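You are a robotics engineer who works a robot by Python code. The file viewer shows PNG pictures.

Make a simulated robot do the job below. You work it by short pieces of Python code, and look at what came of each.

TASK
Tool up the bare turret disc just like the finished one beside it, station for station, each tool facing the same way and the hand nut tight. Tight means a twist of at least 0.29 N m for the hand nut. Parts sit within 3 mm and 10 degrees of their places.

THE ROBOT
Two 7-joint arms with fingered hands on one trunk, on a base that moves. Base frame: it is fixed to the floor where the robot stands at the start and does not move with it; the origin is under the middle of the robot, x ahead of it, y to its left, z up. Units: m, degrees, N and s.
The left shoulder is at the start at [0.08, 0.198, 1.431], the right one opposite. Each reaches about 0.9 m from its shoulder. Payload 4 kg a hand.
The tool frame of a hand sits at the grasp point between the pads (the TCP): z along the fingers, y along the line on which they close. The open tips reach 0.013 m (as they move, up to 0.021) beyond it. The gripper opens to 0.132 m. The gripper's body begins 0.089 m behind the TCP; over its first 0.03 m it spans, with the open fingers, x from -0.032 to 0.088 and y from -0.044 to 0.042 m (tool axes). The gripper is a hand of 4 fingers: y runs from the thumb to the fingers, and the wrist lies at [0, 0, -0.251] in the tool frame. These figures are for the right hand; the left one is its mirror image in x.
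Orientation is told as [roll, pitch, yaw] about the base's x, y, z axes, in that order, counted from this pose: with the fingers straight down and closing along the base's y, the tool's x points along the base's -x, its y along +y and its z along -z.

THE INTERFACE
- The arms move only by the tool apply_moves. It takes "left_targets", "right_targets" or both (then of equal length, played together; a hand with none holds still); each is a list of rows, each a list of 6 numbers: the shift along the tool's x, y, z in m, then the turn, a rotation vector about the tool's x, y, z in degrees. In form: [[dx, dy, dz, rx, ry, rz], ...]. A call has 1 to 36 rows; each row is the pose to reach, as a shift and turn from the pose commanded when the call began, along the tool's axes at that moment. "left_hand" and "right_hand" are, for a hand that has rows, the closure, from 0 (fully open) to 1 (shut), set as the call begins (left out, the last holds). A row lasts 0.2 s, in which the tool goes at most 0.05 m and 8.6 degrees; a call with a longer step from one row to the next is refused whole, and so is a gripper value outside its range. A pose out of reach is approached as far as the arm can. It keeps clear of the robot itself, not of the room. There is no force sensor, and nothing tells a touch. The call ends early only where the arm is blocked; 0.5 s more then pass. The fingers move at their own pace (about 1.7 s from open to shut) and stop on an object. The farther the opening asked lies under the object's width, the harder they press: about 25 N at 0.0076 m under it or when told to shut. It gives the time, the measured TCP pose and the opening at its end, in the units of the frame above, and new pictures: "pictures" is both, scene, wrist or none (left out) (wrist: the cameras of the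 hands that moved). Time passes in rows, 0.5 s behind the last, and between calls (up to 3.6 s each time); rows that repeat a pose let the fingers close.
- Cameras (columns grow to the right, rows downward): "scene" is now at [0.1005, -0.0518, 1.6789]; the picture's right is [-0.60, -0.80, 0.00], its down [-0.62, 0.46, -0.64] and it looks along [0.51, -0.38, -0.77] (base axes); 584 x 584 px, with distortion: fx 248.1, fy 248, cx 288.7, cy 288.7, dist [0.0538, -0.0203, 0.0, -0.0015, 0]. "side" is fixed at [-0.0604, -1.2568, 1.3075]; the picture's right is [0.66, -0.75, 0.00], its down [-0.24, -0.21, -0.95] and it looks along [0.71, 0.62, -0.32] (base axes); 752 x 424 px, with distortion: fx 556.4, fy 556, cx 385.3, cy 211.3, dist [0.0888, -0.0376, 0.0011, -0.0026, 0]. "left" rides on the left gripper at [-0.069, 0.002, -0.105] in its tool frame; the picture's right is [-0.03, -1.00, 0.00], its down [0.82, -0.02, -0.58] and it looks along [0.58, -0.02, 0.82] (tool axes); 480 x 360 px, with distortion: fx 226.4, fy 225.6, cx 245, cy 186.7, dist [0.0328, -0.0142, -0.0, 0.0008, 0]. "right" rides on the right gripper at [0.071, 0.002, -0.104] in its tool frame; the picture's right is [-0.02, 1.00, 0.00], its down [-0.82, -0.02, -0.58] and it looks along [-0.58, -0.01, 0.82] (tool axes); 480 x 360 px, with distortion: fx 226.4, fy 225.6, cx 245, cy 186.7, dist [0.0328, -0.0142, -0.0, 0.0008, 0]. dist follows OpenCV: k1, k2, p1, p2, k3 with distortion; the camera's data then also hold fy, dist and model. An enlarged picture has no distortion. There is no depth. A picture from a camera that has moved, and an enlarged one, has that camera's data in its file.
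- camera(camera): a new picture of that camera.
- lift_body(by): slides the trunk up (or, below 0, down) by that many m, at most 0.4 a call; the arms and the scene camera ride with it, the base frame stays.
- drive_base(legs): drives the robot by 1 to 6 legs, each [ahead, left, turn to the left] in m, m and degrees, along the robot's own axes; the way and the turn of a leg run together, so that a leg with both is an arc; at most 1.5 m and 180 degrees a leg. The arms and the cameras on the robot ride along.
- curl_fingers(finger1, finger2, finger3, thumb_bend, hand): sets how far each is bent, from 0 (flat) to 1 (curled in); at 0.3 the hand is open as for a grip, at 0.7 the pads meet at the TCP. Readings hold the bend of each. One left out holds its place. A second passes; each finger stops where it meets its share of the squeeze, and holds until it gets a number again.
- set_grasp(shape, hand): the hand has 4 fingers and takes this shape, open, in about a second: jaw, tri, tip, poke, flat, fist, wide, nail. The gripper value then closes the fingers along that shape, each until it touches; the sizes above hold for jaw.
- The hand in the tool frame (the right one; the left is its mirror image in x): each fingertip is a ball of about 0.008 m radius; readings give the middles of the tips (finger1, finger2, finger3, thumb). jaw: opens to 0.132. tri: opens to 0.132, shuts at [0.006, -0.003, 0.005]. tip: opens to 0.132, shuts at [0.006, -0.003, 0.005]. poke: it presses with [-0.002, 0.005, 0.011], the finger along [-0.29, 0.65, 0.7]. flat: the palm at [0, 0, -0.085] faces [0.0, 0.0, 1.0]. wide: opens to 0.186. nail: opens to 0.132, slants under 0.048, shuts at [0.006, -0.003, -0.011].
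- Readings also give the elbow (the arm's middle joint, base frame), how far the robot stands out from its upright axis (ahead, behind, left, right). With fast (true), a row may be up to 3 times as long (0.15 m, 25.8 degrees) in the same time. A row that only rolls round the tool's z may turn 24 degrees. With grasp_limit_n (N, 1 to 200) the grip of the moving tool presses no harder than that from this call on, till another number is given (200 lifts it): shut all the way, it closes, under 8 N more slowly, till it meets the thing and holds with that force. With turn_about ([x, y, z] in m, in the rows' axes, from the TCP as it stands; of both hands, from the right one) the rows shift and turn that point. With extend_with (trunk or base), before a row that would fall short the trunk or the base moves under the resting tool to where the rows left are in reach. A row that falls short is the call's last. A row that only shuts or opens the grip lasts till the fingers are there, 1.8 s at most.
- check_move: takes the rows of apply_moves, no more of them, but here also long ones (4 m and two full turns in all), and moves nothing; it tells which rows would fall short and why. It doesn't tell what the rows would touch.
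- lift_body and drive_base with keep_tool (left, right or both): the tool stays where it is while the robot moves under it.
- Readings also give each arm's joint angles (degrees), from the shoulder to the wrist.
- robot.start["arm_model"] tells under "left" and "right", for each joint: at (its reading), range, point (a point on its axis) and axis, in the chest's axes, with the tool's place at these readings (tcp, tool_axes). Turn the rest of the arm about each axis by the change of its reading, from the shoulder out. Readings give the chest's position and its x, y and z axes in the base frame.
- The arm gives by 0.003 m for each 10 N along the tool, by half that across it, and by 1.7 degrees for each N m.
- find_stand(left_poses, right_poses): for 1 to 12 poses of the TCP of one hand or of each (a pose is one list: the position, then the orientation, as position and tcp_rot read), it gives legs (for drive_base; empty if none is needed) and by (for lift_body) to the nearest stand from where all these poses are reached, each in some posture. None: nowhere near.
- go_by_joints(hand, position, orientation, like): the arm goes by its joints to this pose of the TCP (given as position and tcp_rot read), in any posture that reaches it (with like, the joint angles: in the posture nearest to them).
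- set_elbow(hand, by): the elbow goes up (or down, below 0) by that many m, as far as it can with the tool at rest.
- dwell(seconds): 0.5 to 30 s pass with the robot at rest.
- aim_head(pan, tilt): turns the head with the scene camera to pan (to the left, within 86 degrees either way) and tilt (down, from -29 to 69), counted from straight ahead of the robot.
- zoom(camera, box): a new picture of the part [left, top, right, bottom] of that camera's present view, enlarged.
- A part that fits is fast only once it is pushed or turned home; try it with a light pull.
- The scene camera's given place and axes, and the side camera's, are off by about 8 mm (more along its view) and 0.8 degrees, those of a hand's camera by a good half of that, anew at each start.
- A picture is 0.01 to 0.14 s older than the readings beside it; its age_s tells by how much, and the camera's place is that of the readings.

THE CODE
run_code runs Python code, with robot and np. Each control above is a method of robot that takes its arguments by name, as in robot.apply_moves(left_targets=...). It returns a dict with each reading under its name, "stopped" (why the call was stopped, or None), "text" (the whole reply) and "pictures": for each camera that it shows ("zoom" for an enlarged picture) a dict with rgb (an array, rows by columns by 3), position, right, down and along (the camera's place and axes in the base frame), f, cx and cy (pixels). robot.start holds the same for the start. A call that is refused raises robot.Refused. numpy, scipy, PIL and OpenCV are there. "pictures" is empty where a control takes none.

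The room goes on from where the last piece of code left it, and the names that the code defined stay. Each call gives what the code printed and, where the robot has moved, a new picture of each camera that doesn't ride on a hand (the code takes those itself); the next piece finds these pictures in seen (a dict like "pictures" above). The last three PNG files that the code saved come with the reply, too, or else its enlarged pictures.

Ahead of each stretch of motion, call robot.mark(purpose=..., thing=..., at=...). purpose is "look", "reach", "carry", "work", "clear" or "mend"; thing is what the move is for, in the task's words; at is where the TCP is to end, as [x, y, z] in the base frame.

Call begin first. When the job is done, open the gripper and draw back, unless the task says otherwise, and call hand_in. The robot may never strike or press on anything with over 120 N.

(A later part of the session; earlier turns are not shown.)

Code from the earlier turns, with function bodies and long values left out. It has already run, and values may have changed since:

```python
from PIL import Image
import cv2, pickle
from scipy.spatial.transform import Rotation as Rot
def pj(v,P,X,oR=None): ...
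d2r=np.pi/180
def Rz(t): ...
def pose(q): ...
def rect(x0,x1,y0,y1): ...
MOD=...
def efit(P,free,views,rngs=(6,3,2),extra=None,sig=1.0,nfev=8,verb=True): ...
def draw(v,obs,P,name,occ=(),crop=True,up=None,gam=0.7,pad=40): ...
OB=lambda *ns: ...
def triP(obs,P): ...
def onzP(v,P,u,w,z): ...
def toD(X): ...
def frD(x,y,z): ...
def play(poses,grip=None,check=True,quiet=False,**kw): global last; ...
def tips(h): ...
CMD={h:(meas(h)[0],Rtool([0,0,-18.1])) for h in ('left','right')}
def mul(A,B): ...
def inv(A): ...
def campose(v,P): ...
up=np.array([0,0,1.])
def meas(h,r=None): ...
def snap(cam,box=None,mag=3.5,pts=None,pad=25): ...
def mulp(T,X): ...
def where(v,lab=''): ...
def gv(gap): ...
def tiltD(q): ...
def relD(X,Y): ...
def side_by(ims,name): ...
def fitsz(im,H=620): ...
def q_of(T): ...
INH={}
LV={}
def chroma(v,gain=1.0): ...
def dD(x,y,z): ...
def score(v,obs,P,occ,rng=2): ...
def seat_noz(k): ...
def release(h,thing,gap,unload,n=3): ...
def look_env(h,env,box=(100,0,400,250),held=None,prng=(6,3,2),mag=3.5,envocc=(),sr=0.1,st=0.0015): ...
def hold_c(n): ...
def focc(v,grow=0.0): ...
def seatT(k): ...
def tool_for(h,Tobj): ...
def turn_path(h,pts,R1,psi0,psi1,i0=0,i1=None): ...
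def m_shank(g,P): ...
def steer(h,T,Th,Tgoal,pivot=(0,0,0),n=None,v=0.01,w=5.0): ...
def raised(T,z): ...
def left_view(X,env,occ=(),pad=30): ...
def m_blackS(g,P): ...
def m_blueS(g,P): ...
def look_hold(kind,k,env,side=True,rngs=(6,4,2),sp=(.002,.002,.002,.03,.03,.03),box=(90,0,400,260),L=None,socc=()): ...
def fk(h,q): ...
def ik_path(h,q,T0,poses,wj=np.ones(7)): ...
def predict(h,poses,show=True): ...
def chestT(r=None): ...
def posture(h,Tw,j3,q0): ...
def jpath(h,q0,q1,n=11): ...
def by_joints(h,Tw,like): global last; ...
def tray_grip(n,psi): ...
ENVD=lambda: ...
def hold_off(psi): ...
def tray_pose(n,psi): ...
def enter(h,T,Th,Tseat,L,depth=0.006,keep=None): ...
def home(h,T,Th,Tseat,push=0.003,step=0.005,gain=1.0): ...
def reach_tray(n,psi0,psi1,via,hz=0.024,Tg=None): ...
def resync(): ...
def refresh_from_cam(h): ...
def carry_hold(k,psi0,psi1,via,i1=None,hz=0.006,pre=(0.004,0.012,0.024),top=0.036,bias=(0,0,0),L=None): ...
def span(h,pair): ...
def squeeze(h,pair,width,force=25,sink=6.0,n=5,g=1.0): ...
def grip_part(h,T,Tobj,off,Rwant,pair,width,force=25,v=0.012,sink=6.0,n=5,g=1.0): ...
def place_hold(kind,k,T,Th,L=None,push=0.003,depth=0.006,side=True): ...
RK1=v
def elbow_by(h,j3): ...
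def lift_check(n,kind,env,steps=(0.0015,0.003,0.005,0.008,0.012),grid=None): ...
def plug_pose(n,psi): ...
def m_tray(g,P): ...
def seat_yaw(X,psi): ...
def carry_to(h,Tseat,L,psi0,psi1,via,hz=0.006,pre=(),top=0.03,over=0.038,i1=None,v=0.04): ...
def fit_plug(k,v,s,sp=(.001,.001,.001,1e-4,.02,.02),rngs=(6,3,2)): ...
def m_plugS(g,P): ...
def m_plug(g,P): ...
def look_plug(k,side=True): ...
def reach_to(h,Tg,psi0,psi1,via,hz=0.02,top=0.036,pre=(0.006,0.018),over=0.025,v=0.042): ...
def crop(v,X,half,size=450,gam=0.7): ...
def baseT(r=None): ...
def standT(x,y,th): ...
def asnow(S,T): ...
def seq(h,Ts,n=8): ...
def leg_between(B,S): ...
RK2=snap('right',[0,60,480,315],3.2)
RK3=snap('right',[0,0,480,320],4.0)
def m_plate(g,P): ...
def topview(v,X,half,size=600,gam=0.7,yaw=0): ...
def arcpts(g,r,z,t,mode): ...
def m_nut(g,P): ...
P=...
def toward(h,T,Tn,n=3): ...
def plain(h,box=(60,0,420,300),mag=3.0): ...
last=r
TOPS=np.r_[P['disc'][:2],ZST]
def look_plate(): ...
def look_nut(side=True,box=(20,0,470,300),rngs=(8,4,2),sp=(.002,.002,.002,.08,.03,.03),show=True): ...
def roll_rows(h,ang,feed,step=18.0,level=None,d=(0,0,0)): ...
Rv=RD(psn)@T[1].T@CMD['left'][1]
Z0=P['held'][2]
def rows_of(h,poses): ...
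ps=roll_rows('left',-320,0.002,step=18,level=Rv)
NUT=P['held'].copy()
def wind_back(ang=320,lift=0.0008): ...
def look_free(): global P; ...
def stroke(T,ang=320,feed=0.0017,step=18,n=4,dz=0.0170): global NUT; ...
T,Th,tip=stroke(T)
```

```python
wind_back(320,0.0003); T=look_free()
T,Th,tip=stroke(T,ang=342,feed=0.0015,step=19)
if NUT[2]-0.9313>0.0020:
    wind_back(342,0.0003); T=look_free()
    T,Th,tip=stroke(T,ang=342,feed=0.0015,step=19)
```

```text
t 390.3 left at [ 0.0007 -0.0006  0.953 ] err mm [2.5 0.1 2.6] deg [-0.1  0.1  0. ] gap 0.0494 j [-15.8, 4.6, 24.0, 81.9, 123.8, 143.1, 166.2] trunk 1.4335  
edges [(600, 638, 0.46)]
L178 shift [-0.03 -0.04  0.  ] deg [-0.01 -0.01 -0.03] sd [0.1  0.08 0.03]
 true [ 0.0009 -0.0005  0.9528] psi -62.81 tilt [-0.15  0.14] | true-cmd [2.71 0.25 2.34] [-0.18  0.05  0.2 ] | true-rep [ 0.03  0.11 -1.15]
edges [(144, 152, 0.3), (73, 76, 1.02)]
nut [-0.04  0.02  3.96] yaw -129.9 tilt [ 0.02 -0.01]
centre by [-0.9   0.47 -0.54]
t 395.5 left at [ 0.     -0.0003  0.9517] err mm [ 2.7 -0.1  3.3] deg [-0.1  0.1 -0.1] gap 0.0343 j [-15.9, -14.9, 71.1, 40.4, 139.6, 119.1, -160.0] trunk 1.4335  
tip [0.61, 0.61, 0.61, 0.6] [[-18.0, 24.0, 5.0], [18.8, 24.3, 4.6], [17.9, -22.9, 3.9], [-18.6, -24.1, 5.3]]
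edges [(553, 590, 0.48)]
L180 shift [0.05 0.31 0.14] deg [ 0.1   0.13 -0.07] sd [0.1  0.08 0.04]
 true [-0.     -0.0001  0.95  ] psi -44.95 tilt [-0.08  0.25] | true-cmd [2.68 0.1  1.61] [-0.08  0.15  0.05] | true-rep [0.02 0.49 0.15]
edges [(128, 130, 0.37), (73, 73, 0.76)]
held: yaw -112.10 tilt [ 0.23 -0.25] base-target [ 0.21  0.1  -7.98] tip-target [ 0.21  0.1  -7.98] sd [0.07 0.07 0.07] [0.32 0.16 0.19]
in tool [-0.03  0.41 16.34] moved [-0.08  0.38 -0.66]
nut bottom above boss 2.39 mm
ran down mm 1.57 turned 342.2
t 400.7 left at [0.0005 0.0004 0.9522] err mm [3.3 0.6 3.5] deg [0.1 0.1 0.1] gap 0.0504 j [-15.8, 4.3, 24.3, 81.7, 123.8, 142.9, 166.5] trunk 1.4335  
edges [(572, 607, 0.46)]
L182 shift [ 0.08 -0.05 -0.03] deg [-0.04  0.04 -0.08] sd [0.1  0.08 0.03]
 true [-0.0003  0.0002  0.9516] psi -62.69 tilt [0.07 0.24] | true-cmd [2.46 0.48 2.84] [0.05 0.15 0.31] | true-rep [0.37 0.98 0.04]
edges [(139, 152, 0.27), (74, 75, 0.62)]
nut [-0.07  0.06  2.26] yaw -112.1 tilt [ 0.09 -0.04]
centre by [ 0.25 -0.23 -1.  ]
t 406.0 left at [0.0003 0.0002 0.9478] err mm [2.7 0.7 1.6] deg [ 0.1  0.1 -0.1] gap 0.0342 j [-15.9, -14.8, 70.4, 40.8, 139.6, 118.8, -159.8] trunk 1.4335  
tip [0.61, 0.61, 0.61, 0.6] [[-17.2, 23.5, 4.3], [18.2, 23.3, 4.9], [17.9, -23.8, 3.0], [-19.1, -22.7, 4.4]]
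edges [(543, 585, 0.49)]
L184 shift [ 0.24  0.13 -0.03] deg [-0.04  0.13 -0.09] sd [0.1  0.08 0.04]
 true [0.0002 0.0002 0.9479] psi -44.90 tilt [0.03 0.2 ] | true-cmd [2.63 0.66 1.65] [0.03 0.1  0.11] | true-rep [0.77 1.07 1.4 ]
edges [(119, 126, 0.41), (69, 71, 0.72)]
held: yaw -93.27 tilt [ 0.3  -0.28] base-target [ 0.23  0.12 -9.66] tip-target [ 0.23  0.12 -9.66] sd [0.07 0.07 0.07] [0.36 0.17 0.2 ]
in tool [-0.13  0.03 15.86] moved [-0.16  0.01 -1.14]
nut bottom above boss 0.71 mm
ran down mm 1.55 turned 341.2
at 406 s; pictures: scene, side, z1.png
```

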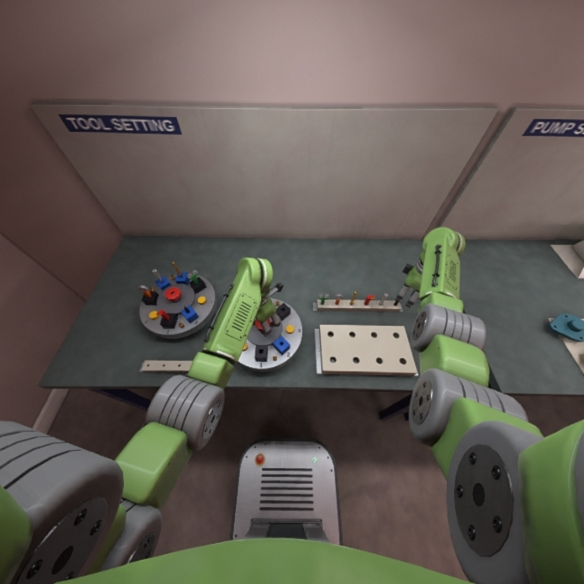

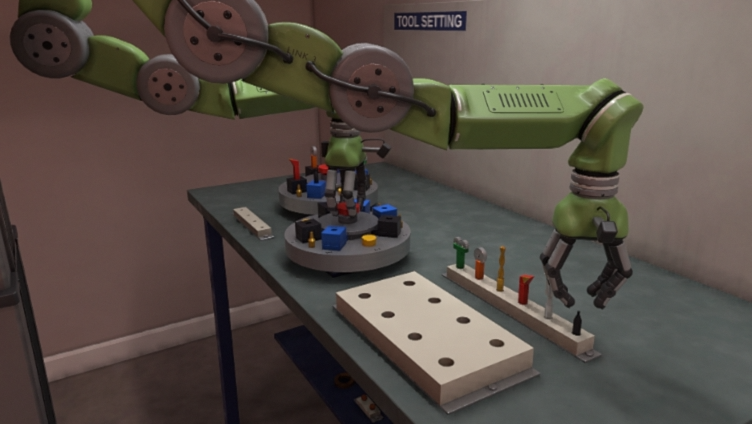

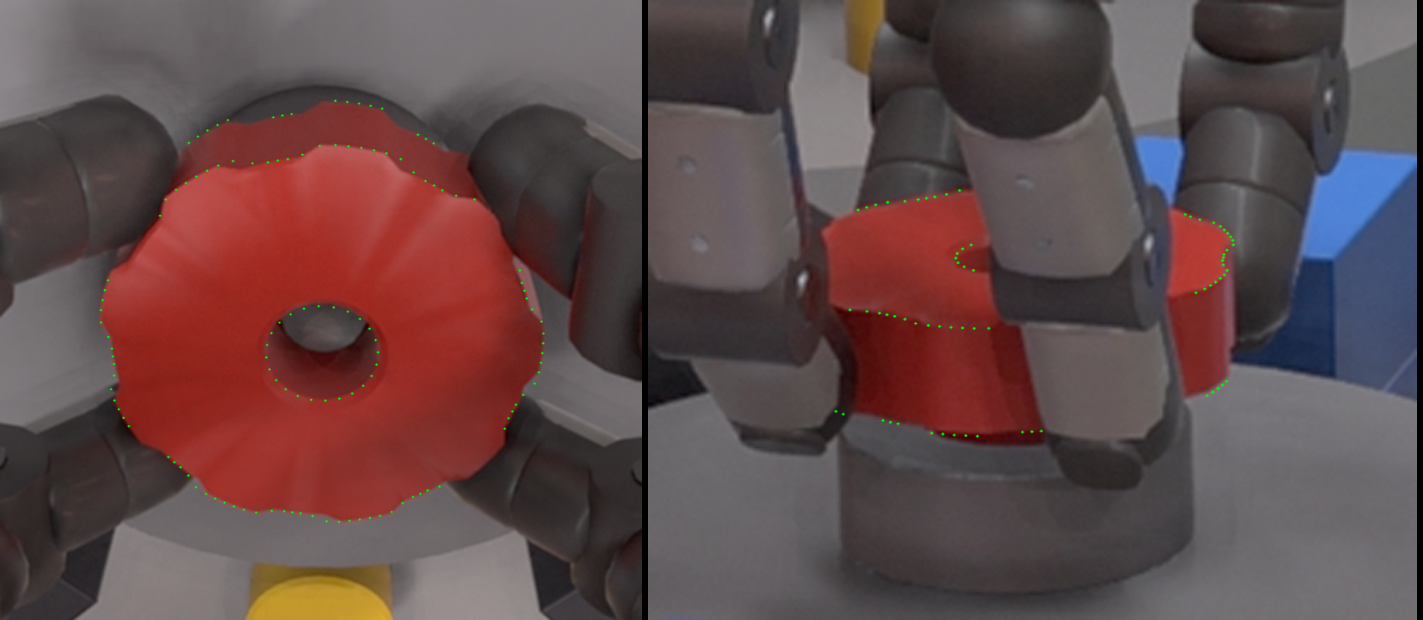

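```python
wind_back(320,0.0006); T=look_free()
T,Th,tip=stroke(T,ang=100,feed=0.0003,step=16,dz=0.0172)
def give():
    p,R=meas('left'); return Rot.from_matrix(R@CMD['left'][1].T).as_rotvec(degrees=True)[2]
def nut_state():
    global P
    v,T=look_env('left',ENVD(),(20,0,470,300),held='nut',mag=3.0,sr=0.3,st=0.002)
    P['held']=q_of(mul(T,INH['left'])); Hn=[('nut','held')]; q0=P['held'].copy()
    best=None
    for dy in (0,6,12,18):
        Q=dict(P); Q['held']=q0+[0,0,0,dy*d2r,0,0]
        Q,sd,Ms=efit(Q,{'held':(Q['held'].copy(),np.array([.001,.001,.0007,.1,.005,.005]))},[(v,Hn,focc(v))],(6,3,2),verb=False); sc=score(v,Hn,Q,focc(v))
        if best is None or sc>best[0]+3: best=(sc,Q['held'])
    P['held']=best[1]; INH['left']=mul(inv(T),pose(P['held']))
    gt=Rot.from_matrix(T[1]@CMD['left'][1].T).as_rotvec(degrees=True)[2]
    return np.degrees(P['held'][3]-P['disc'][3]),gt,np.degrees(P['held'][3]-q0[3]),(P['held'][2]-0.9313)*1e3
print('give',give(),nut_state())
```

```text
t 411.1 left at [-0.0002 -0.0016  0.9487] err mm [ 2.3 -1.1  1.9] deg [-0.  -0.   0.1] gap 0.0513 j [-15.9, 2.8, 27.2, 79.3, 125.7, 140.5, 146.4] trunk 1.4335  
edges [(645, 691, 0.69)]
L186 shift [ 0.04 -0.09 -0.08] deg [-0.05  0.01  0.02] sd [0.09 0.08 0.04]
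 true [-0.0001 -0.0009  0.9485] psi -84.71 tilt [-0.03  0.12] | true-cmd [ 2.38 -0.38  1.65] [-0.09  0.05  0.29] | true-rep [0.07 0.02 0.37]
edges [(143, 152, 0.34), (113, 114, 0.52)]
nut [ 0.18 -0.09  0.73] yaw -93.1 tilt [-0.07 -0.39]
centre by [0.08 0.85 0.76]
t 414.1 left at [ 0.0006 -0.0005  0.9496] err mm [ 3.  -0.9  2.3] deg [-0.1 -0.2  0. ] gap 0.0349 j [-15.9, -4.8, 43.3, 67.6, 130.4, 133.7, 51.0] trunk 1.4328  
tip [0.61, 0.62, 0.62, 0.59] [[-18.5, 24.4, 3.4], [17.5, 22.4, 4.3], [18.4, -22.3, 3.2], [-19.0, -23.1, 3.4]]
edges [(524, 558, 0.55)]
L188 shift [-0.44 -0.35 -0.25] deg [-0.22  0.17  0.02] sd [0.09 0.08 0.04]
 true [ 0.0006 -0.0003  0.9494] psi 175.16 tilt [ 0.12 -0.34] | true-cmd [ 2.95 -0.65  2.15] [ 0.06 -0.26  0.16] | true-rep [ 0.44 -0.22 -0.29]
edges [(103, 115, 0.3), (73, 77, 0.79)]
held: yaw 168.33 tilt [-0.07  0.21] base-target [ -0.27   0.02 -10.12] tip-target [ -0.27   0.02 -10.12] sd [0.07 0.07 0.07] [0.39 0.22 0.17]
in tool [-0.96 -0.17 17.87] moved [-0.86 -0.38  0.67]
nut bottom above boss 0.25 mm
ran down mm 0.48 turned 98.6
edges [(520, 555, 0.56)]
L190 shift [-0.45 -0.38 -0.26] deg [-0.22  0.17  0.02] sd [0.09 0.08 0.04]
 true [ 0.0006 -0.0003  0.9494] psi 175.16 tilt [ 0.13 -0.35] | true-cmd [ 2.95 -0.66  2.15] [ 0.07 -0.27  0.16] | true-rep [ 0.43 -0.23 -0.29]
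give 0.025964093936277178 (np.float64(168.21858056342342), np.float64(0.16388918972545086), np.float64(-0.11213938064720994), np.float64(0.2705462727101704))
at 414 s; pictures: scene, side, z1.png
```

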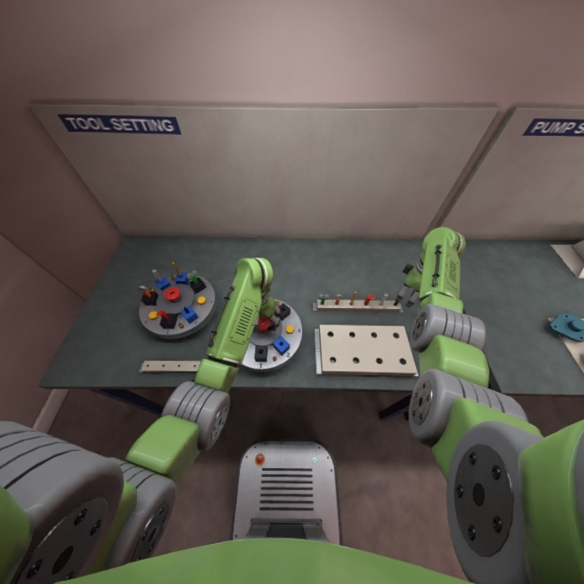

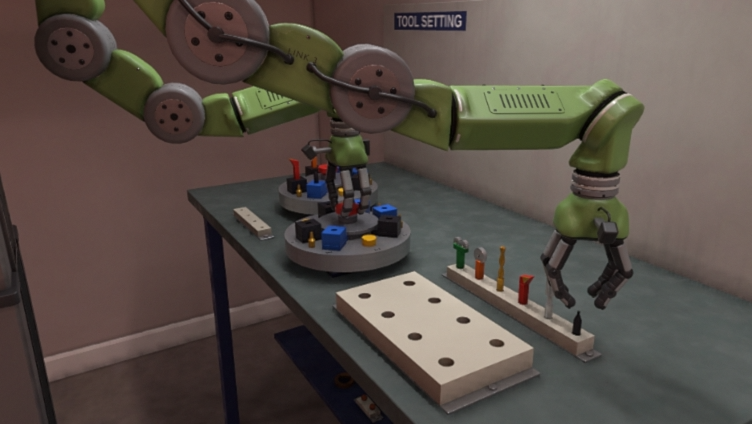

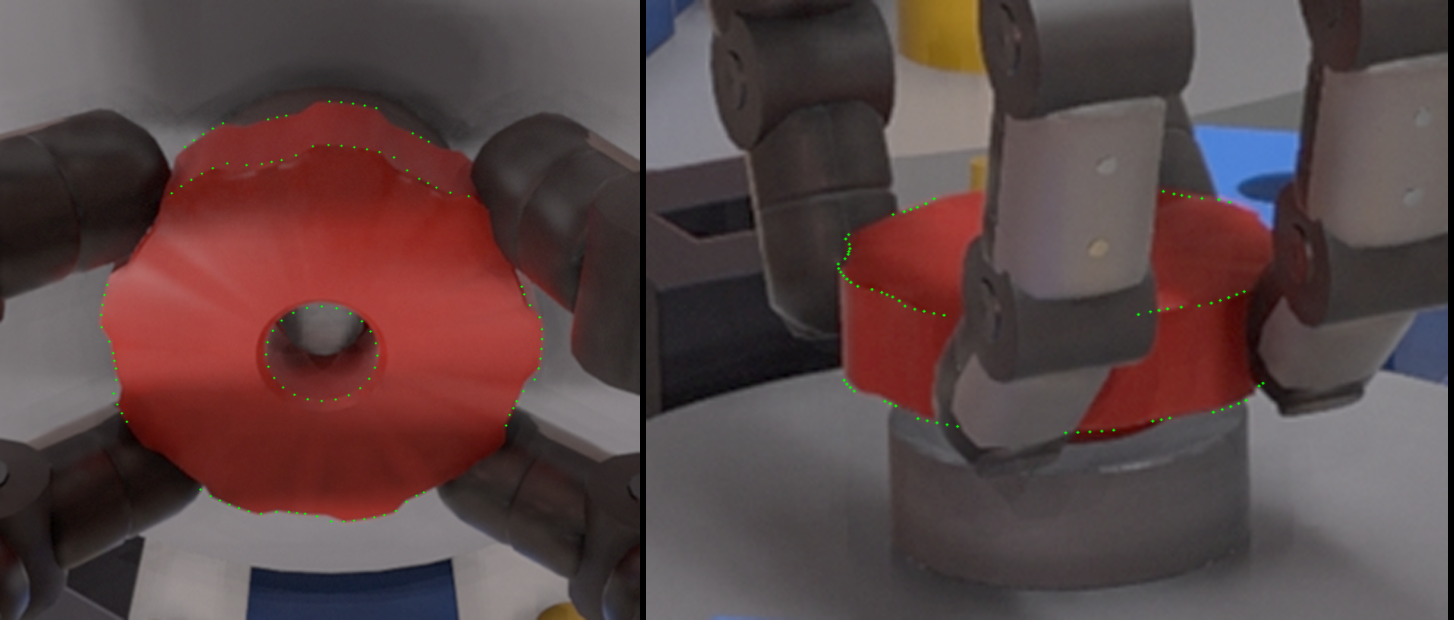

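```python
TW=[]
def tstep(a):
    p,R=CMD['left']; rows=[(p-0.00004*up,Rz(np.radians(-a*0.55))@R),(p-0.00008*up,Rz(np.radians(-a))@R)] if a>9 else [(p,Rz(np.radians(-a))@R)]
    play({'left':rows},check=False); tips('left'); g=give(); st=nut_state(); TW.append((a,g,*st)); print('   >>> step',a,'give read %.2f'%g,'nut yaw %.1f give cam %.2f slip %.1f z %.2f'%st); return g,st
for i in range(6):
    g,st=tstep(20)
    if max(g,st[1])>0.55 or st[2]>1.8: break
```

```text
t 414.9 left at [ 0.0006 -0.001   0.9493] err mm [ 2.9 -1.3  2.1] deg [-0.2  0.   0.2] gap 0.0349 j [-15.8, -5.6, 45.5, 65.3, 131.5, 132.3, 32.0] trunk 1.4331  
tip [0.61, 0.62, 0.62, 0.59] [[-18.5, 24.4, 3.4], [17.5, 22.4, 4.3], [18.4, -22.3, 3.2], [-19.0, -23.1, 3.4]]
edges [(571, 635, 0.6)]
L191 shift [-0.12  0.16 -0.06] deg [-0.06 -0.04 -0.03] sd [0.12 0.08 0.03]
 true [ 0.0007 -0.0003  0.9491] psi 155.12 tilt [-0.13 -0.17] | true-cmd [ 3.11 -0.69  1.94] [-0.17 -0.08  0.13] | true-rep [1.05 0.21 0.42]
   >>> step 20 give read 0.23 nut yaw 148.2 give cam 0.13 slip -0.0 z -0.02
t 415.8 left at [ 0.0007 -0.0017  0.9476] err mm [ 3.  -2.   0.5] deg [-0.   0.2  0.1] gap 0.0349 j [-15.9, -6.6, 48.0, 63.0, 132.3, 131.2, 12.9] trunk 1.433  
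tip [0.61, 0.62, 0.62, 0.59] [[-18.5, 24.4, 3.4], [17.5, 22.4, 4.3], [18.4, -22.3, 3.2], [-19.3, -24.3, 3.7]]
edges [(546, 649, 0.52)]
L192 shift [-0.23 -0.35  0.06] deg [0.04 0.15 0.16] sd [0.1  0.08 0.04]
 true [ 0.0003 -0.0011  0.949 ] psi 135.23 tilt [ 0.08 -0.22] | true-cmd [ 2.65 -1.48  1.88] [ 0.08 -0.12  0.23] | true-rep [0.11 0.11 0.4 ]
   >>> step 20 give read 0.13 nut yaw 128.4 give cam 0.23 slip 0.1 z -0.18
t 416.7 left at [ 0.0002 -0.0018  0.9476] err mm [ 2.6 -2.2  0.6] deg [-0.2  0.2  0.4] gap 0.0349 j [-15.7, -7.6, 50.5, 60.8, 133.2, 130.0, -6.2] trunk 1.4325  
tip [0.61, 0.62, 0.62, 0.59] [[-18.5, 24.4, 3.4], [17.5, 22.4, 4.3], [18.4, -22.3, 3.2], [-19.3, -23.3, 4.3]]
edges [(560, 646, 0.54)]
L193 shift [-0.26 -0.25  0.08] deg [ 0.05  0.16 -0.05] sd [0.1  0.08 0.03]
 true [ 0.0002 -0.0011  0.9489] psi 115.57 tilt [-0.09 -0.02] | true-cmd [ 2.58 -1.44  1.85] [-0.06  0.08  0.57] | true-rep [ 0.06 -0.15  0.74]
   >>> step 20 give read 0.43 nut yaw 109.4 give cam 0.57 slip 0.6 z -0.35
at 417 s; pictures: scene, side, 2019_zoom.png, 2020_zoom.png, 2021_zoom.png
```

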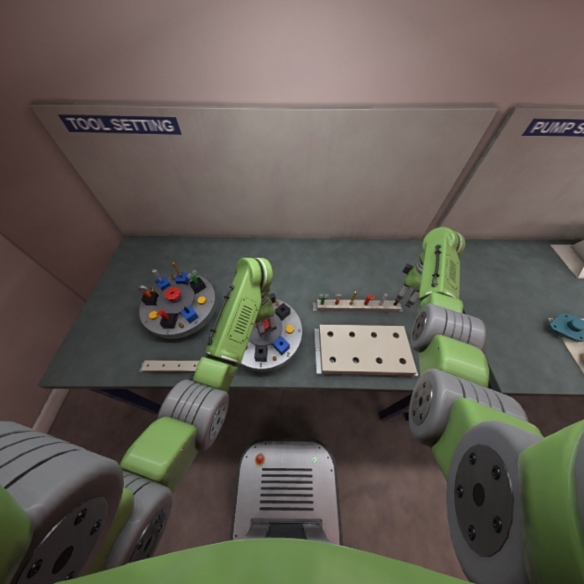

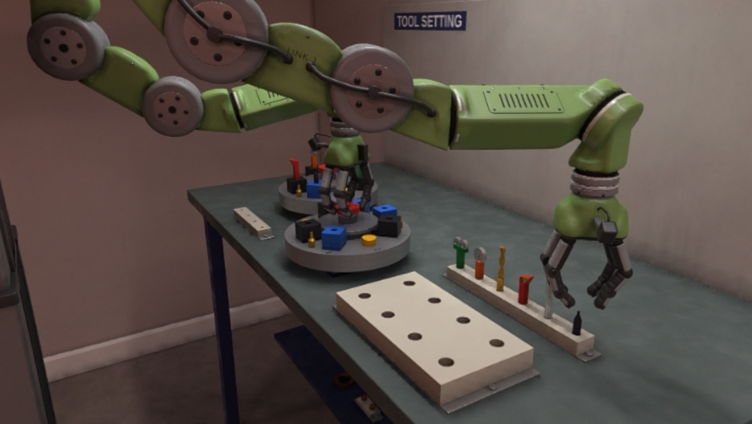

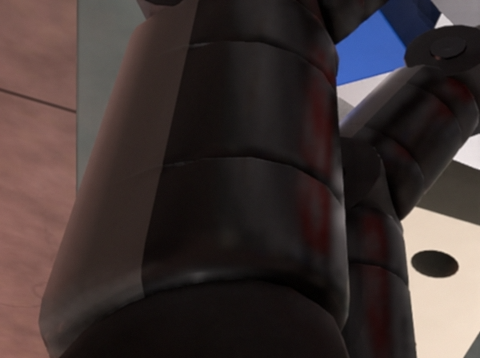

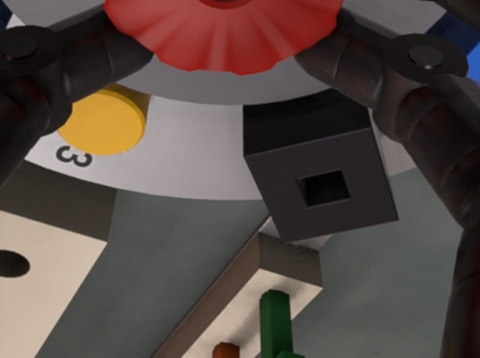

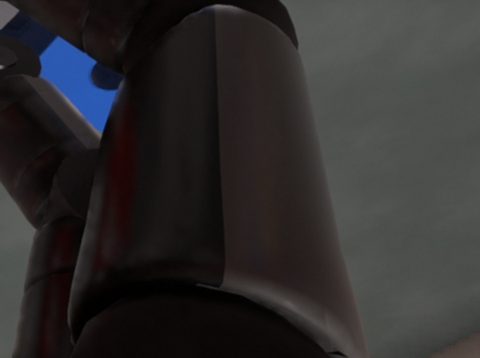

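```python
for i in range(4):
    g,st=tstep(12)
    if (g+st[1])/2>1.0 or st[2]>4: break
v=LV['left']; Image.fromarray(fitsz(draw(v,[('nut','held')],P,None,occ=focc(v),pad=80),600)).save('z1.png')
```

```text
t 417.6 left at [-0.0009 -0.0017  0.9496] err mm [ 1.5 -2.1  2.7] deg [-0.4  0.3  0.4] gap 0.0349 j [-15.7, -8.4, 52.0, 59.7, 133.8, 129.2, -17.7] trunk 1.4325  
tip [0.61, 0.62, 0.62, 0.59] [[-18.5, 24.4, 3.4], [17.5, 22.4, 4.3], [18.4, -22.3, 3.2], [-19.3, -23.3, 4.3]]
edges [(522, 555, 0.52)]
L194 shift [-0.24 -0.3   0.18] deg [0.13 0.12 0.01] sd [0.1  0.08 0.04]
 true [ 0.     -0.0009  0.9488] psi 103.56 tilt [-0.2  -0.08] | true-cmd [ 2.4  -1.26  1.88] [-0.15  0.01  0.57] | true-rep [0.83 0.74 0.06]
   >>> step 12 give read 0.43 nut yaw 97.8 give cam 0.57 slip 0.4 z -0.40
t 418.6 left at [-0.0012 -0.0016  0.9496] err mm [ 1.2 -2.   2.7] deg [-0.3  0.2  0.7] gap 0.035 j [-15.6, -9.0, 53.4, 58.4, 134.5, 128.4, -28.9] trunk 1.4325  
tip [0.61, 0.62, 0.62, 0.59] [[-18.5, 24.4, 3.4], [17.5, 22.4, 4.3], [18.3, -23.0, 4.0], [-19.3, -23.3, 4.3]]
edges [(529, 563, 0.49)]
L195 shift [-0.21 -0.07  0.07] deg [0.04 0.08 0.  ] sd [0.1  0.08 0.04]
 true [-0.0003 -0.0007  0.9489] psi 91.82 tilt [-0.38 -0.09] | true-cmd [ 2.11 -1.07  1.97] [-0.32 -0.02  0.83] | true-rep [-0.49  0.38 -0.32]
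   >>> step 12 give read 0.73 nut yaw 87.1 give cam 0.83 slip 1.0 z -0.46
t 419.5 left at [-0.0015 -0.0015  0.9495] err mm [ 0.9 -1.9  2.7] deg [-0.1  0.2  0.7] gap 0.0349 j [-15.7, -9.6, 54.9, 57.0, 134.7, 127.7, -40.4] trunk 1.4325  
tip [0.61, 0.62, 0.62, 0.59] [[-18.5, 24.4, 3.4], [17.5, 22.4, 4.3], [18.3, -23.0, 4.0], [-19.3, -23.3, 4.3]]
edges [(561, 585, 0.49)]
L196 shift [-0.03 -0.11  0.05] deg [0.04 0.01 0.07] sd [0.1  0.08 0.04]
 true [-0.0004 -0.0004  0.9488] psi 79.78 tilt [-0.22 -0.07] | true-cmd [ 1.95 -0.8   1.98] [-0.14 -0.01  0.78] | true-rep [-1.14  1.25  0.54]
   >>> step 12 give read 0.73 nut yaw 75.8 give cam 0.78 slip 0.8 z -0.32
t 420.4 left at [-0.0012 -0.0009  0.9487] err mm [ 1.2 -1.3  2. ] deg [-0.2  0.2  1.3] gap 0.0349 j [-15.7, -10.1, 56.3, 55.6, 135.2, 127.1, -51.6] trunk 1.4338  
tip [0.61, 0.62, 0.62, 0.59] [[-18.5, 24.4, 3.4], [18.0, 20.5, 3.9], [18.3, -23.0, 4.0], [-19.3, -23.3, 4.3]]
edges [(560, 599, 0.43)]
L197 shift [-0.02 -0.09  0.03] deg [ 0.03 -0.    0.1 ] sd [0.09 0.08 0.03]
 true [-0.0007 -0.0002  0.9488] psi 68.29 tilt [-0.37  0.03] | true-cmd [ 1.68 -0.61  2.08] [-0.27  0.08  1.29] | true-rep [-1.16 -0.52 -0.29]
   >>> step 12 give read 1.33 nut yaw 65.9 give cam 1.29 slip 1.5 z -0.31
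at 420 s; pictures: scene, side, z1.png
```

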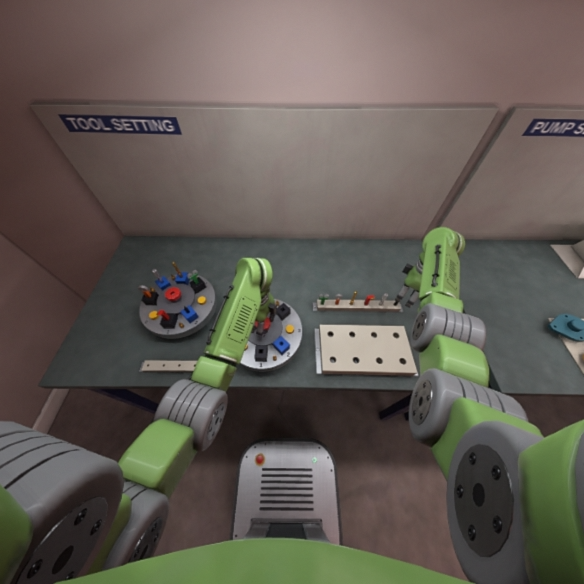

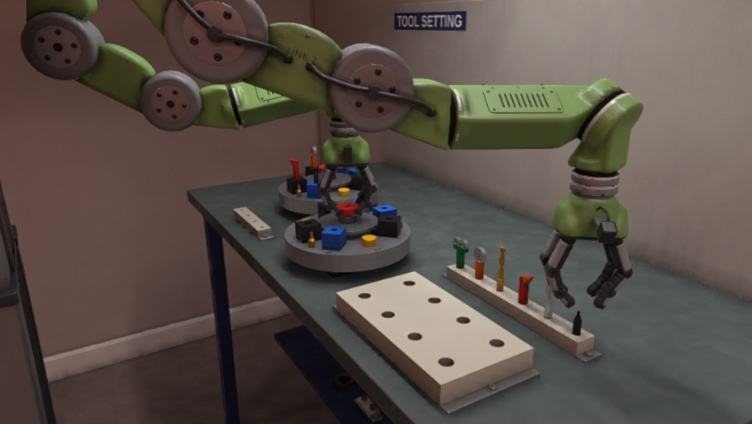

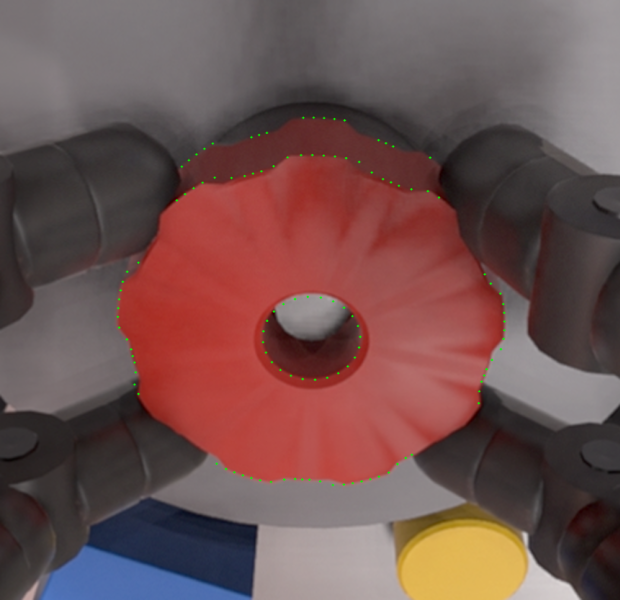

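```python
NUT=P['held'].copy(); g0=give()
release('left','hand nut',0.052,(0,0,0),n=4); print('give before/after',g0,give())
T=look_free()
P['nut']=P['nutS'].copy(); PLACED=OB('S7','S6','S5','S4','S2','S1','S8','S3')+[('plate','plate'),('nut','nut')]
for h in ('right',): print(toD(meas(h)[0]),toD(CMD[h][0]),last['right_joint angles'])
```

```text
t 422.1 left at [-0.0001  0.0003  0.9486] err mm [ 2.3 -0.1  1.9] deg [-0.1  0.2  0.1] gap 0.0516 j [-15.6, -10.1, 56.4, 55.3, 135.1, 127.0, -52.7] trunk 1.4323  
give before/after 1.3259380839191883 0.12558526138343712
edges [(613, 662, 0.41)]
L198 shift [-0.14  0.09 -0.01] deg [-0.03  0.08 -0.02] sd [0.09 0.07 0.03]
 true [-0.      0.0013  0.9484] psi 67.21 tilt [-0.26  0.1 ] | true-cmd [2.37 0.95 1.65] [-0.17  0.13  0.21] | true-rep [ 0.18 -0.22  2.14]
edges [(143, 153, 0.29), (162, 162, 0.49)]
nut [-0.03  0.04 -0.1 ] yaw 66.8 tilt [-0.05  0.23]
[ 0.1188 -0.4936  0.9371] [ 0.1197 -0.4947  0.935 ] [22.4, 36.5, 21.2, 30.8, 34.0, -106.9, -132.9]
at 422 s; pictures: scene, side, z1.png
```

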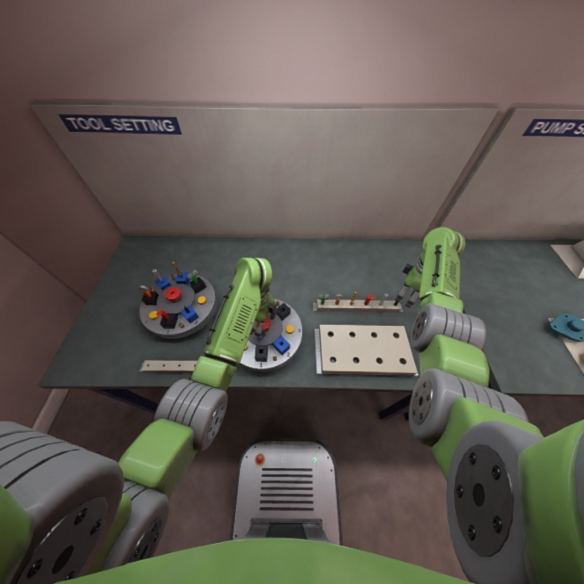

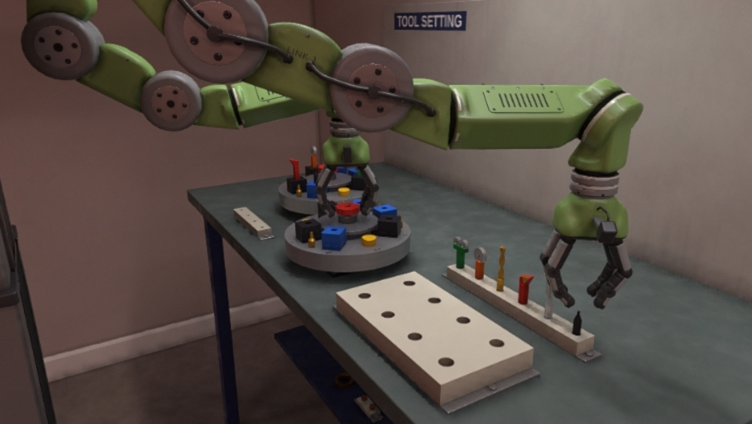

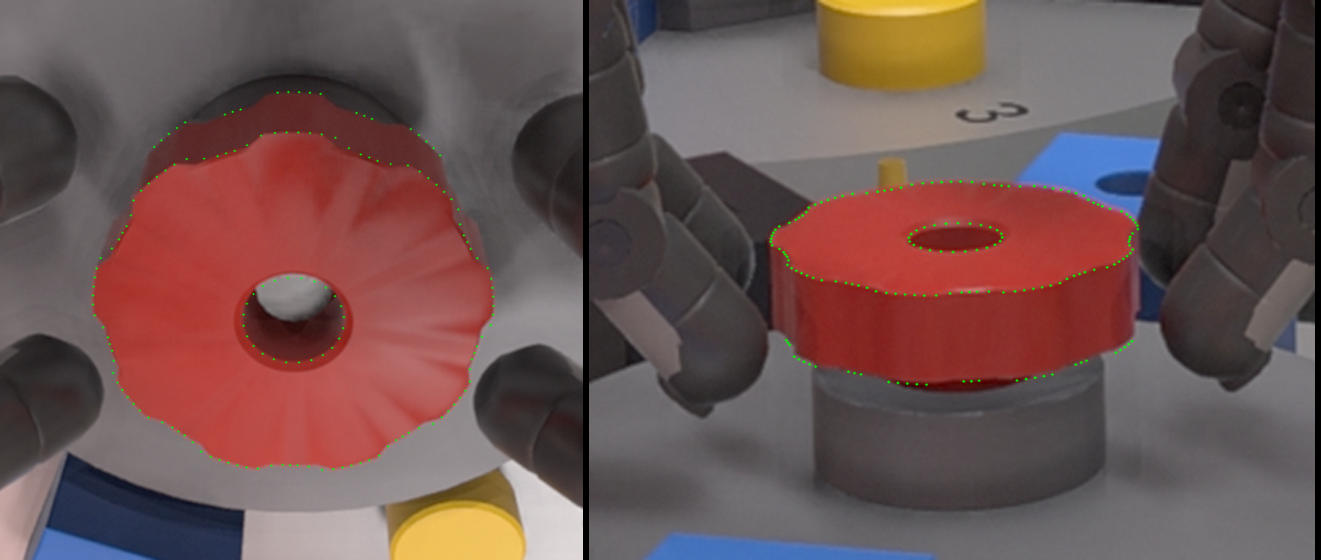

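```python
RK4=snap('right',[0,0,480,320],4.0); RK4['T0']=campose(RK4,P)
RKs=snap('side',[435,225,605,345],6)
Image.fromarray(((RK4['rgb']/255.)**0.7*255).astype(np.uint8)).save('z1.png')
FS=snap('side',[275,130,385,215],6)
Image.fromarray(cv2.resize(((FS['rgb']/255.)**0.7*255).astype(np.uint8),None,fx=2,fy=2,interpolation=cv2.INTER_CUBIC)).save('z2.png')
```

```text
at 422 s; pictures: z1.png, z2.png
```

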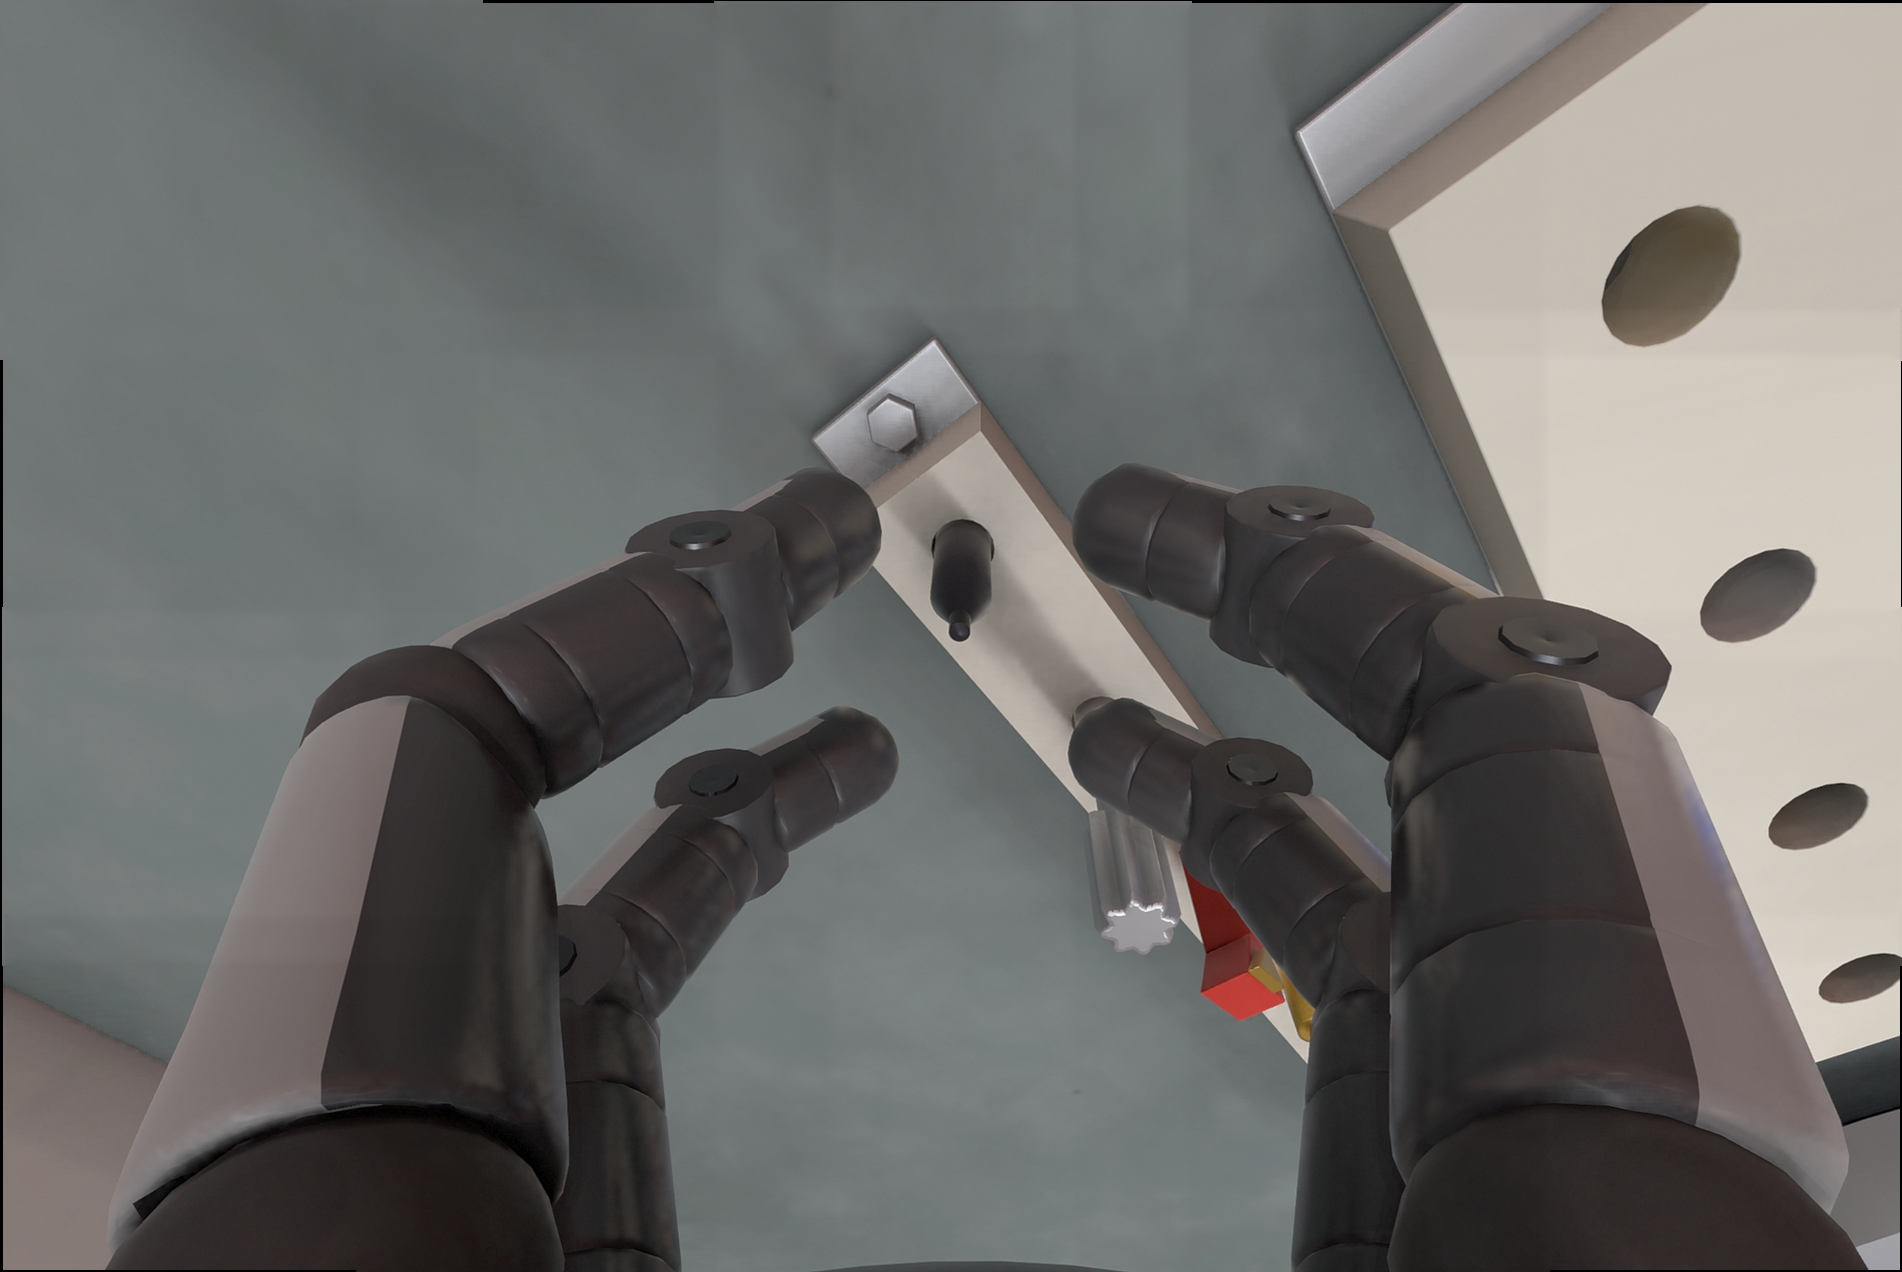

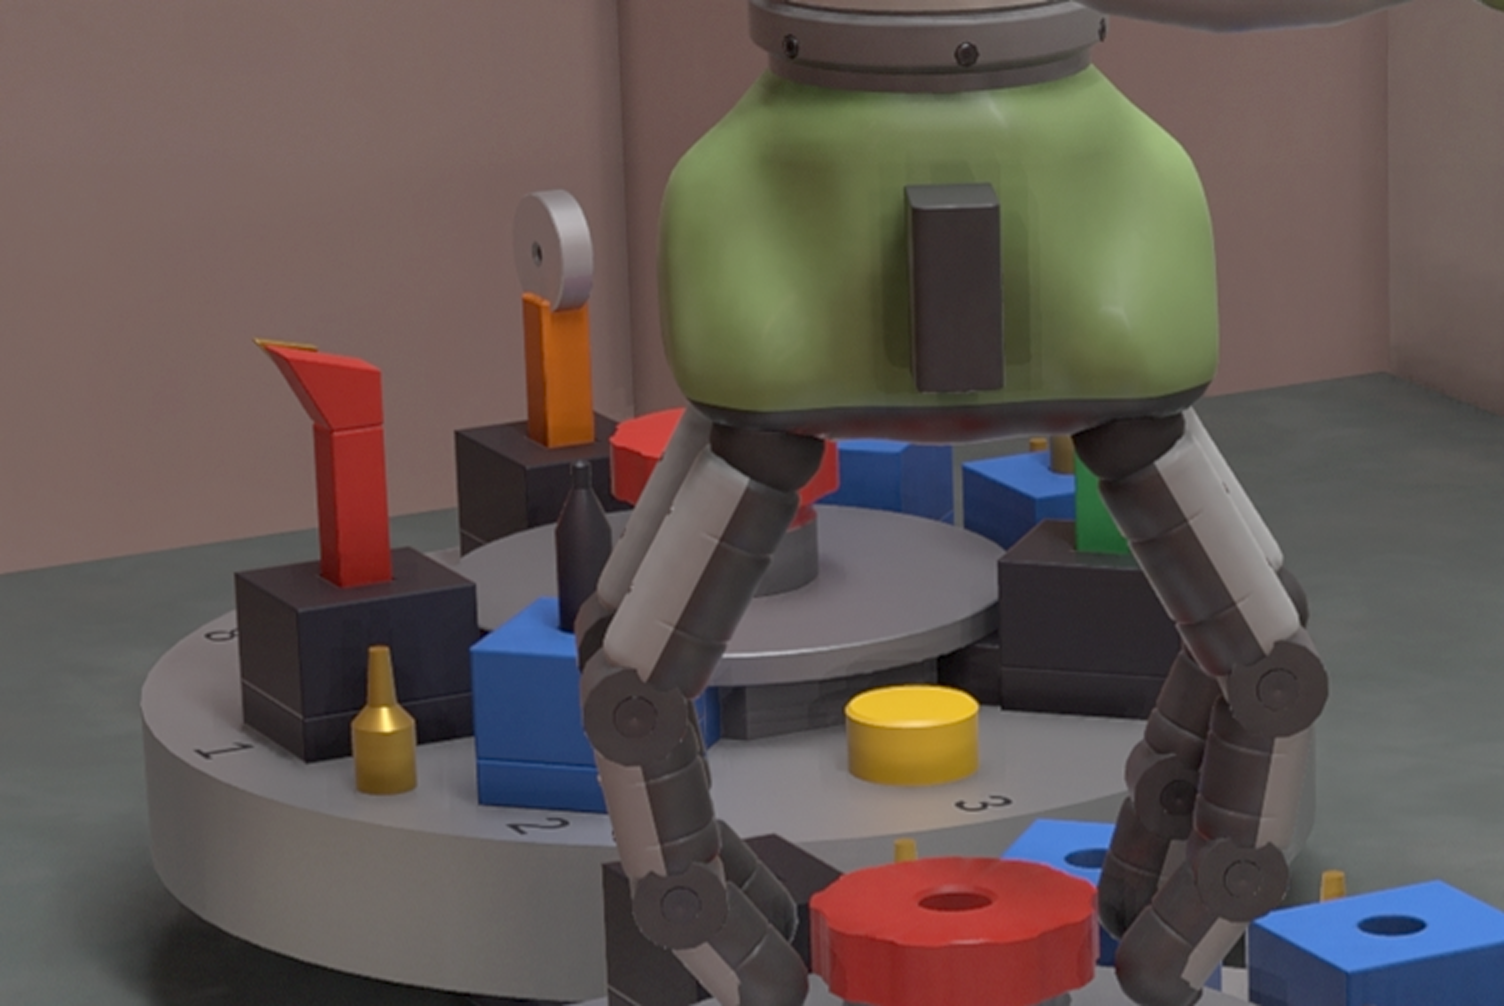

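```python
P['rack']=np.r_[frD(0.13,-0.3425,0.8607),P['disc'][3]]; P['d_rack']=np.array([0.015,0.1625,0.023,0.0065])
YR=dict(knurl=0.1375,orange=0.0825,drill=0.0275,red=-0.0275,ream=-0.0825,punch=-0.1375)
def m_rack(g,P):
    w,l,h,rh=P['d_rack']; poly=rect(-w,w,-l,l)
    g.seg([-w,-l,0],[-w,l,0],70); g.seg([w,-l,0],[w,l,0],70); g.seg([-w,-l,0],[w,-l,0],12); g.seg([-w,l,0],[w,l,0],12)
    for x,y in poly: g.seg([x,y,-h],[x,y,0],6,(g.e[0]-x)*x>0 or (g.e[1]-y)*y>0)
    g.solid(poly,-h,-0.0002)
MOD['rack']=m_rack
def m_tray(g,P):
    x0,x1,y0,y1,rh=P['d_tray']
    for x in (0,-0.09):
        for y in (-0.23,-0.305,-0.38,-0.455): g.circ([x,y,0],rh,24)
    g.seg([x0,y0,0],[x0,y1,0],40); g.seg([x1,y0,0],[x1,y1,0],40); g.seg([x0,y0,0],[x1,y0,0],20); g.seg([x0,y1,0],[x1,y1,0],20); g.solid(rect(x0,x1,y0,y1),-0.033,-0.0002)
MOD['tray']=m_tray
print([toD(onzP(RK4,P,*u,0.8711)) for u in ((1389,230),(1706,3))],[toD(onzP(RK2,P,*u,0.8711)) for u in ((738,493),(1000,488),(1200,300))])
print([toD(onzP(RK4,P,*u,0.8607)) for u in ((982,431),(962,547))],[toD(onzP(RKs,P,*u,0.8607)) for u in ((80,246),(841,686),(938,649),(835,635),(672,543),(391,385))])
print(toD(triP([(RK4,982,431),(RKs,841,686)],P)[0]) if True else '')
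```

```text
[array([ 0.0362, -0.4901,  0.8711]), array([-0.0129, -0.4903,  0.8711])] [array([ 0.036 , -0.1959,  0.8711]), array([-0.0722, -0.1955,  0.8711]), array([-0.1283, -0.2802,  0.8711])]
[array([ 0.1126, -0.5017,  0.8607]), array([ 0.1308, -0.4843,  0.8607])] [array([ 0.1138, -0.1907,  0.8607]), array([ 0.1141, -0.501 ,  0.8607]), array([ 0.1488, -0.502 ,  0.8607]), array([ 0.1319, -0.4837,  0.8607]), array([ 0.1319, -0.4285,  0.8607]), array([ 0.1317, -0.3184,  0.8607])]
[ 0.1124 -0.5021  0.8618]
at 422 s; pictures: none, as the robot has not moved
```

```python
P['rack']=np.r_[frD(0.13,-0.3465,0.8617),P['disc'][3]]; P['d_rack']=np.array([0.0175,0.1555,0.024,0.0065]); P['d_tray']=np.array([-0.127,0.036,-0.490,-0.1955,0.0102])
toolocc=[((lambda g,P,y=y,r=r,z=z:g.scyl([0.13,y],r,0.86,z)),(frD(0,0,0),Rz(P['disc'][3]))) for y,r,z in ((-0.209,0.012,0.92),(-0.264,0.012,0.92),(-0.319,0.008,0.946),(-0.374,0.014,0.92),(-0.429,0.009,0.932),(-0.484,0.008,0.9))]
RT=[('rack','rack'),('tray','tray')]
sT=snap('side',[325,255,605,410],4)
k4='c_'+RK4['shot']; P[k4]=np.zeros(6); RK1v=RK1
vs=[(RK4,RT,focc(RK4,0.001)+toolocc),(RK2,RT,focc(RK2,0.001)+toolocc),(RK3,RT,focc(RK3,0.001)+toolocc),(sT,RT,toolocc+focc(RK4,0.002))]
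P,sd,Ms=efit(P,{k4:(0,np.array([.003]*3+[.12*d2r]*3)),'rack':(P['rack'].copy(),np.array([.002,.002,.002,.002])),'d_rack':(P['d_rack'].copy(),np.array([.002,.003,1e-5,1e-5])),'d_tray':(P['d_tray'].copy(),np.array([.002,.002,.002,.002,.0005]))},vs,(12,6,3,2))
print(toD(P['rack'][:3]),np.degrees(P['rack'][3]-P['disc'][3]),P['d_rack'],P['d_tray'],P[k4]); RK4['T0']=campose(RK4,P); P.pop(k4); where(RK4)
def frontview(v,X,z0,z1,half=0.02,ppm=7.0,az=None,gam=0.7,grid=True):
    o=campose(v,P)[0]; d=(X-o)[:2]; d/=np.linalg.norm(d); n=np.array([d[1],-d[0],0.]) if az is None else dD(np.cos(np.radians(az)),np.sin(np.radians(az)),0)
    W=int(2*half*1e3*ppm); H=int((z1-z0)*1e3*ppm); S,Zz=np.meshgrid((np.arange(W)+.5)/ppm*1e-3-half,z1-(np.arange(H)+.5)/ppm*1e-3)
    u=pj(v,P,X+S.ravel()[:,None]*n+Zz.ravel()[:,None]*up).astype(np.float32)
    im=cv2.remap(((v['rgb']/255.)**gam*255).astype(np.uint8),u[:,0].reshape(H,W),u[:,1].reshape(H,W),cv2.INTER_CUBIC)
    if grid:
        for z in range(int(np.ceil(z0*100))*10,int(z1*1e3),10):
            y=int((z1*1e3-z)*ppm); im[y,:14]=(0,255,255); cv2.putText(im,str(z),(16,y+4),0,0.4,(0,255,255),1)
        for s_ in range(-20,21,10):
            x=min(W-1,int((half*1e3+s_)*ppm)); im[:12,x]=(0,255,255); im[-12:,x]=(0,255,255)
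    return im
def rackX(n): return mulp(pose(P['rack']),[0,YR[n],0])
side_by([frontview(RKs,rackX(n),-0.01,0.09,0.021) for n in YR],'z1.png')
side_by([frontview(RKs,rackX(n)+dD(dx,0,0),-0.01,0.07,0.025,ppm=8,az=-90) for n,dx in (('knurl',-0.005),('orange',-0.004),('red',-0.006))],'z2.png')
```

```text
edges [(110, 110, 0.19), (123, 135, 0.48), (52, 75, 0.27), (450, 450, 0.31)]
[ 0.1302 -0.3473  0.8618] -0.011896437161111639 [0.018  0.1555 0.024  0.0065] [-0.1262  0.0359 -0.4911 -0.1949  0.0108] [ 0.0004 -0.0007 -0.0003 -0.0003 -0.0007 -0.0016]
 true [ 0.1185 -0.4941  0.9367] psi 54.97 tilt [-0.1  -0.14] | true-cmd [-1.18  0.59  1.67] [-0.1  -0.14 -0.03] | true-rep [-0.64 -0.4  -0.19]
Traceback (most recent call last):
  File "code159", line 21, in <module>
    side_by([frontview(RKs,rackX(n),-0.01,0.09,0.021) for n in YR],'z1.png')
             ~~~~~~~~~^^^^^^^^^^^^^^^^^^^^^^^^^^^^^^^
  File "code159", line 16, in frontview
    y=int((z1*1e3-z)*ppm); im[y,:14]=(0,255,255); cv2.putText(im,str(z),(16,y+4),0,0.4,(0,255,255),1)
                           ~~^^^^^^^
IndexError: index 700 is out of bounds for axis 0 with size 699
at 422 s; pictures: 2113_zoom.png, 2114_zoom.png, 2115_zoom.png
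```

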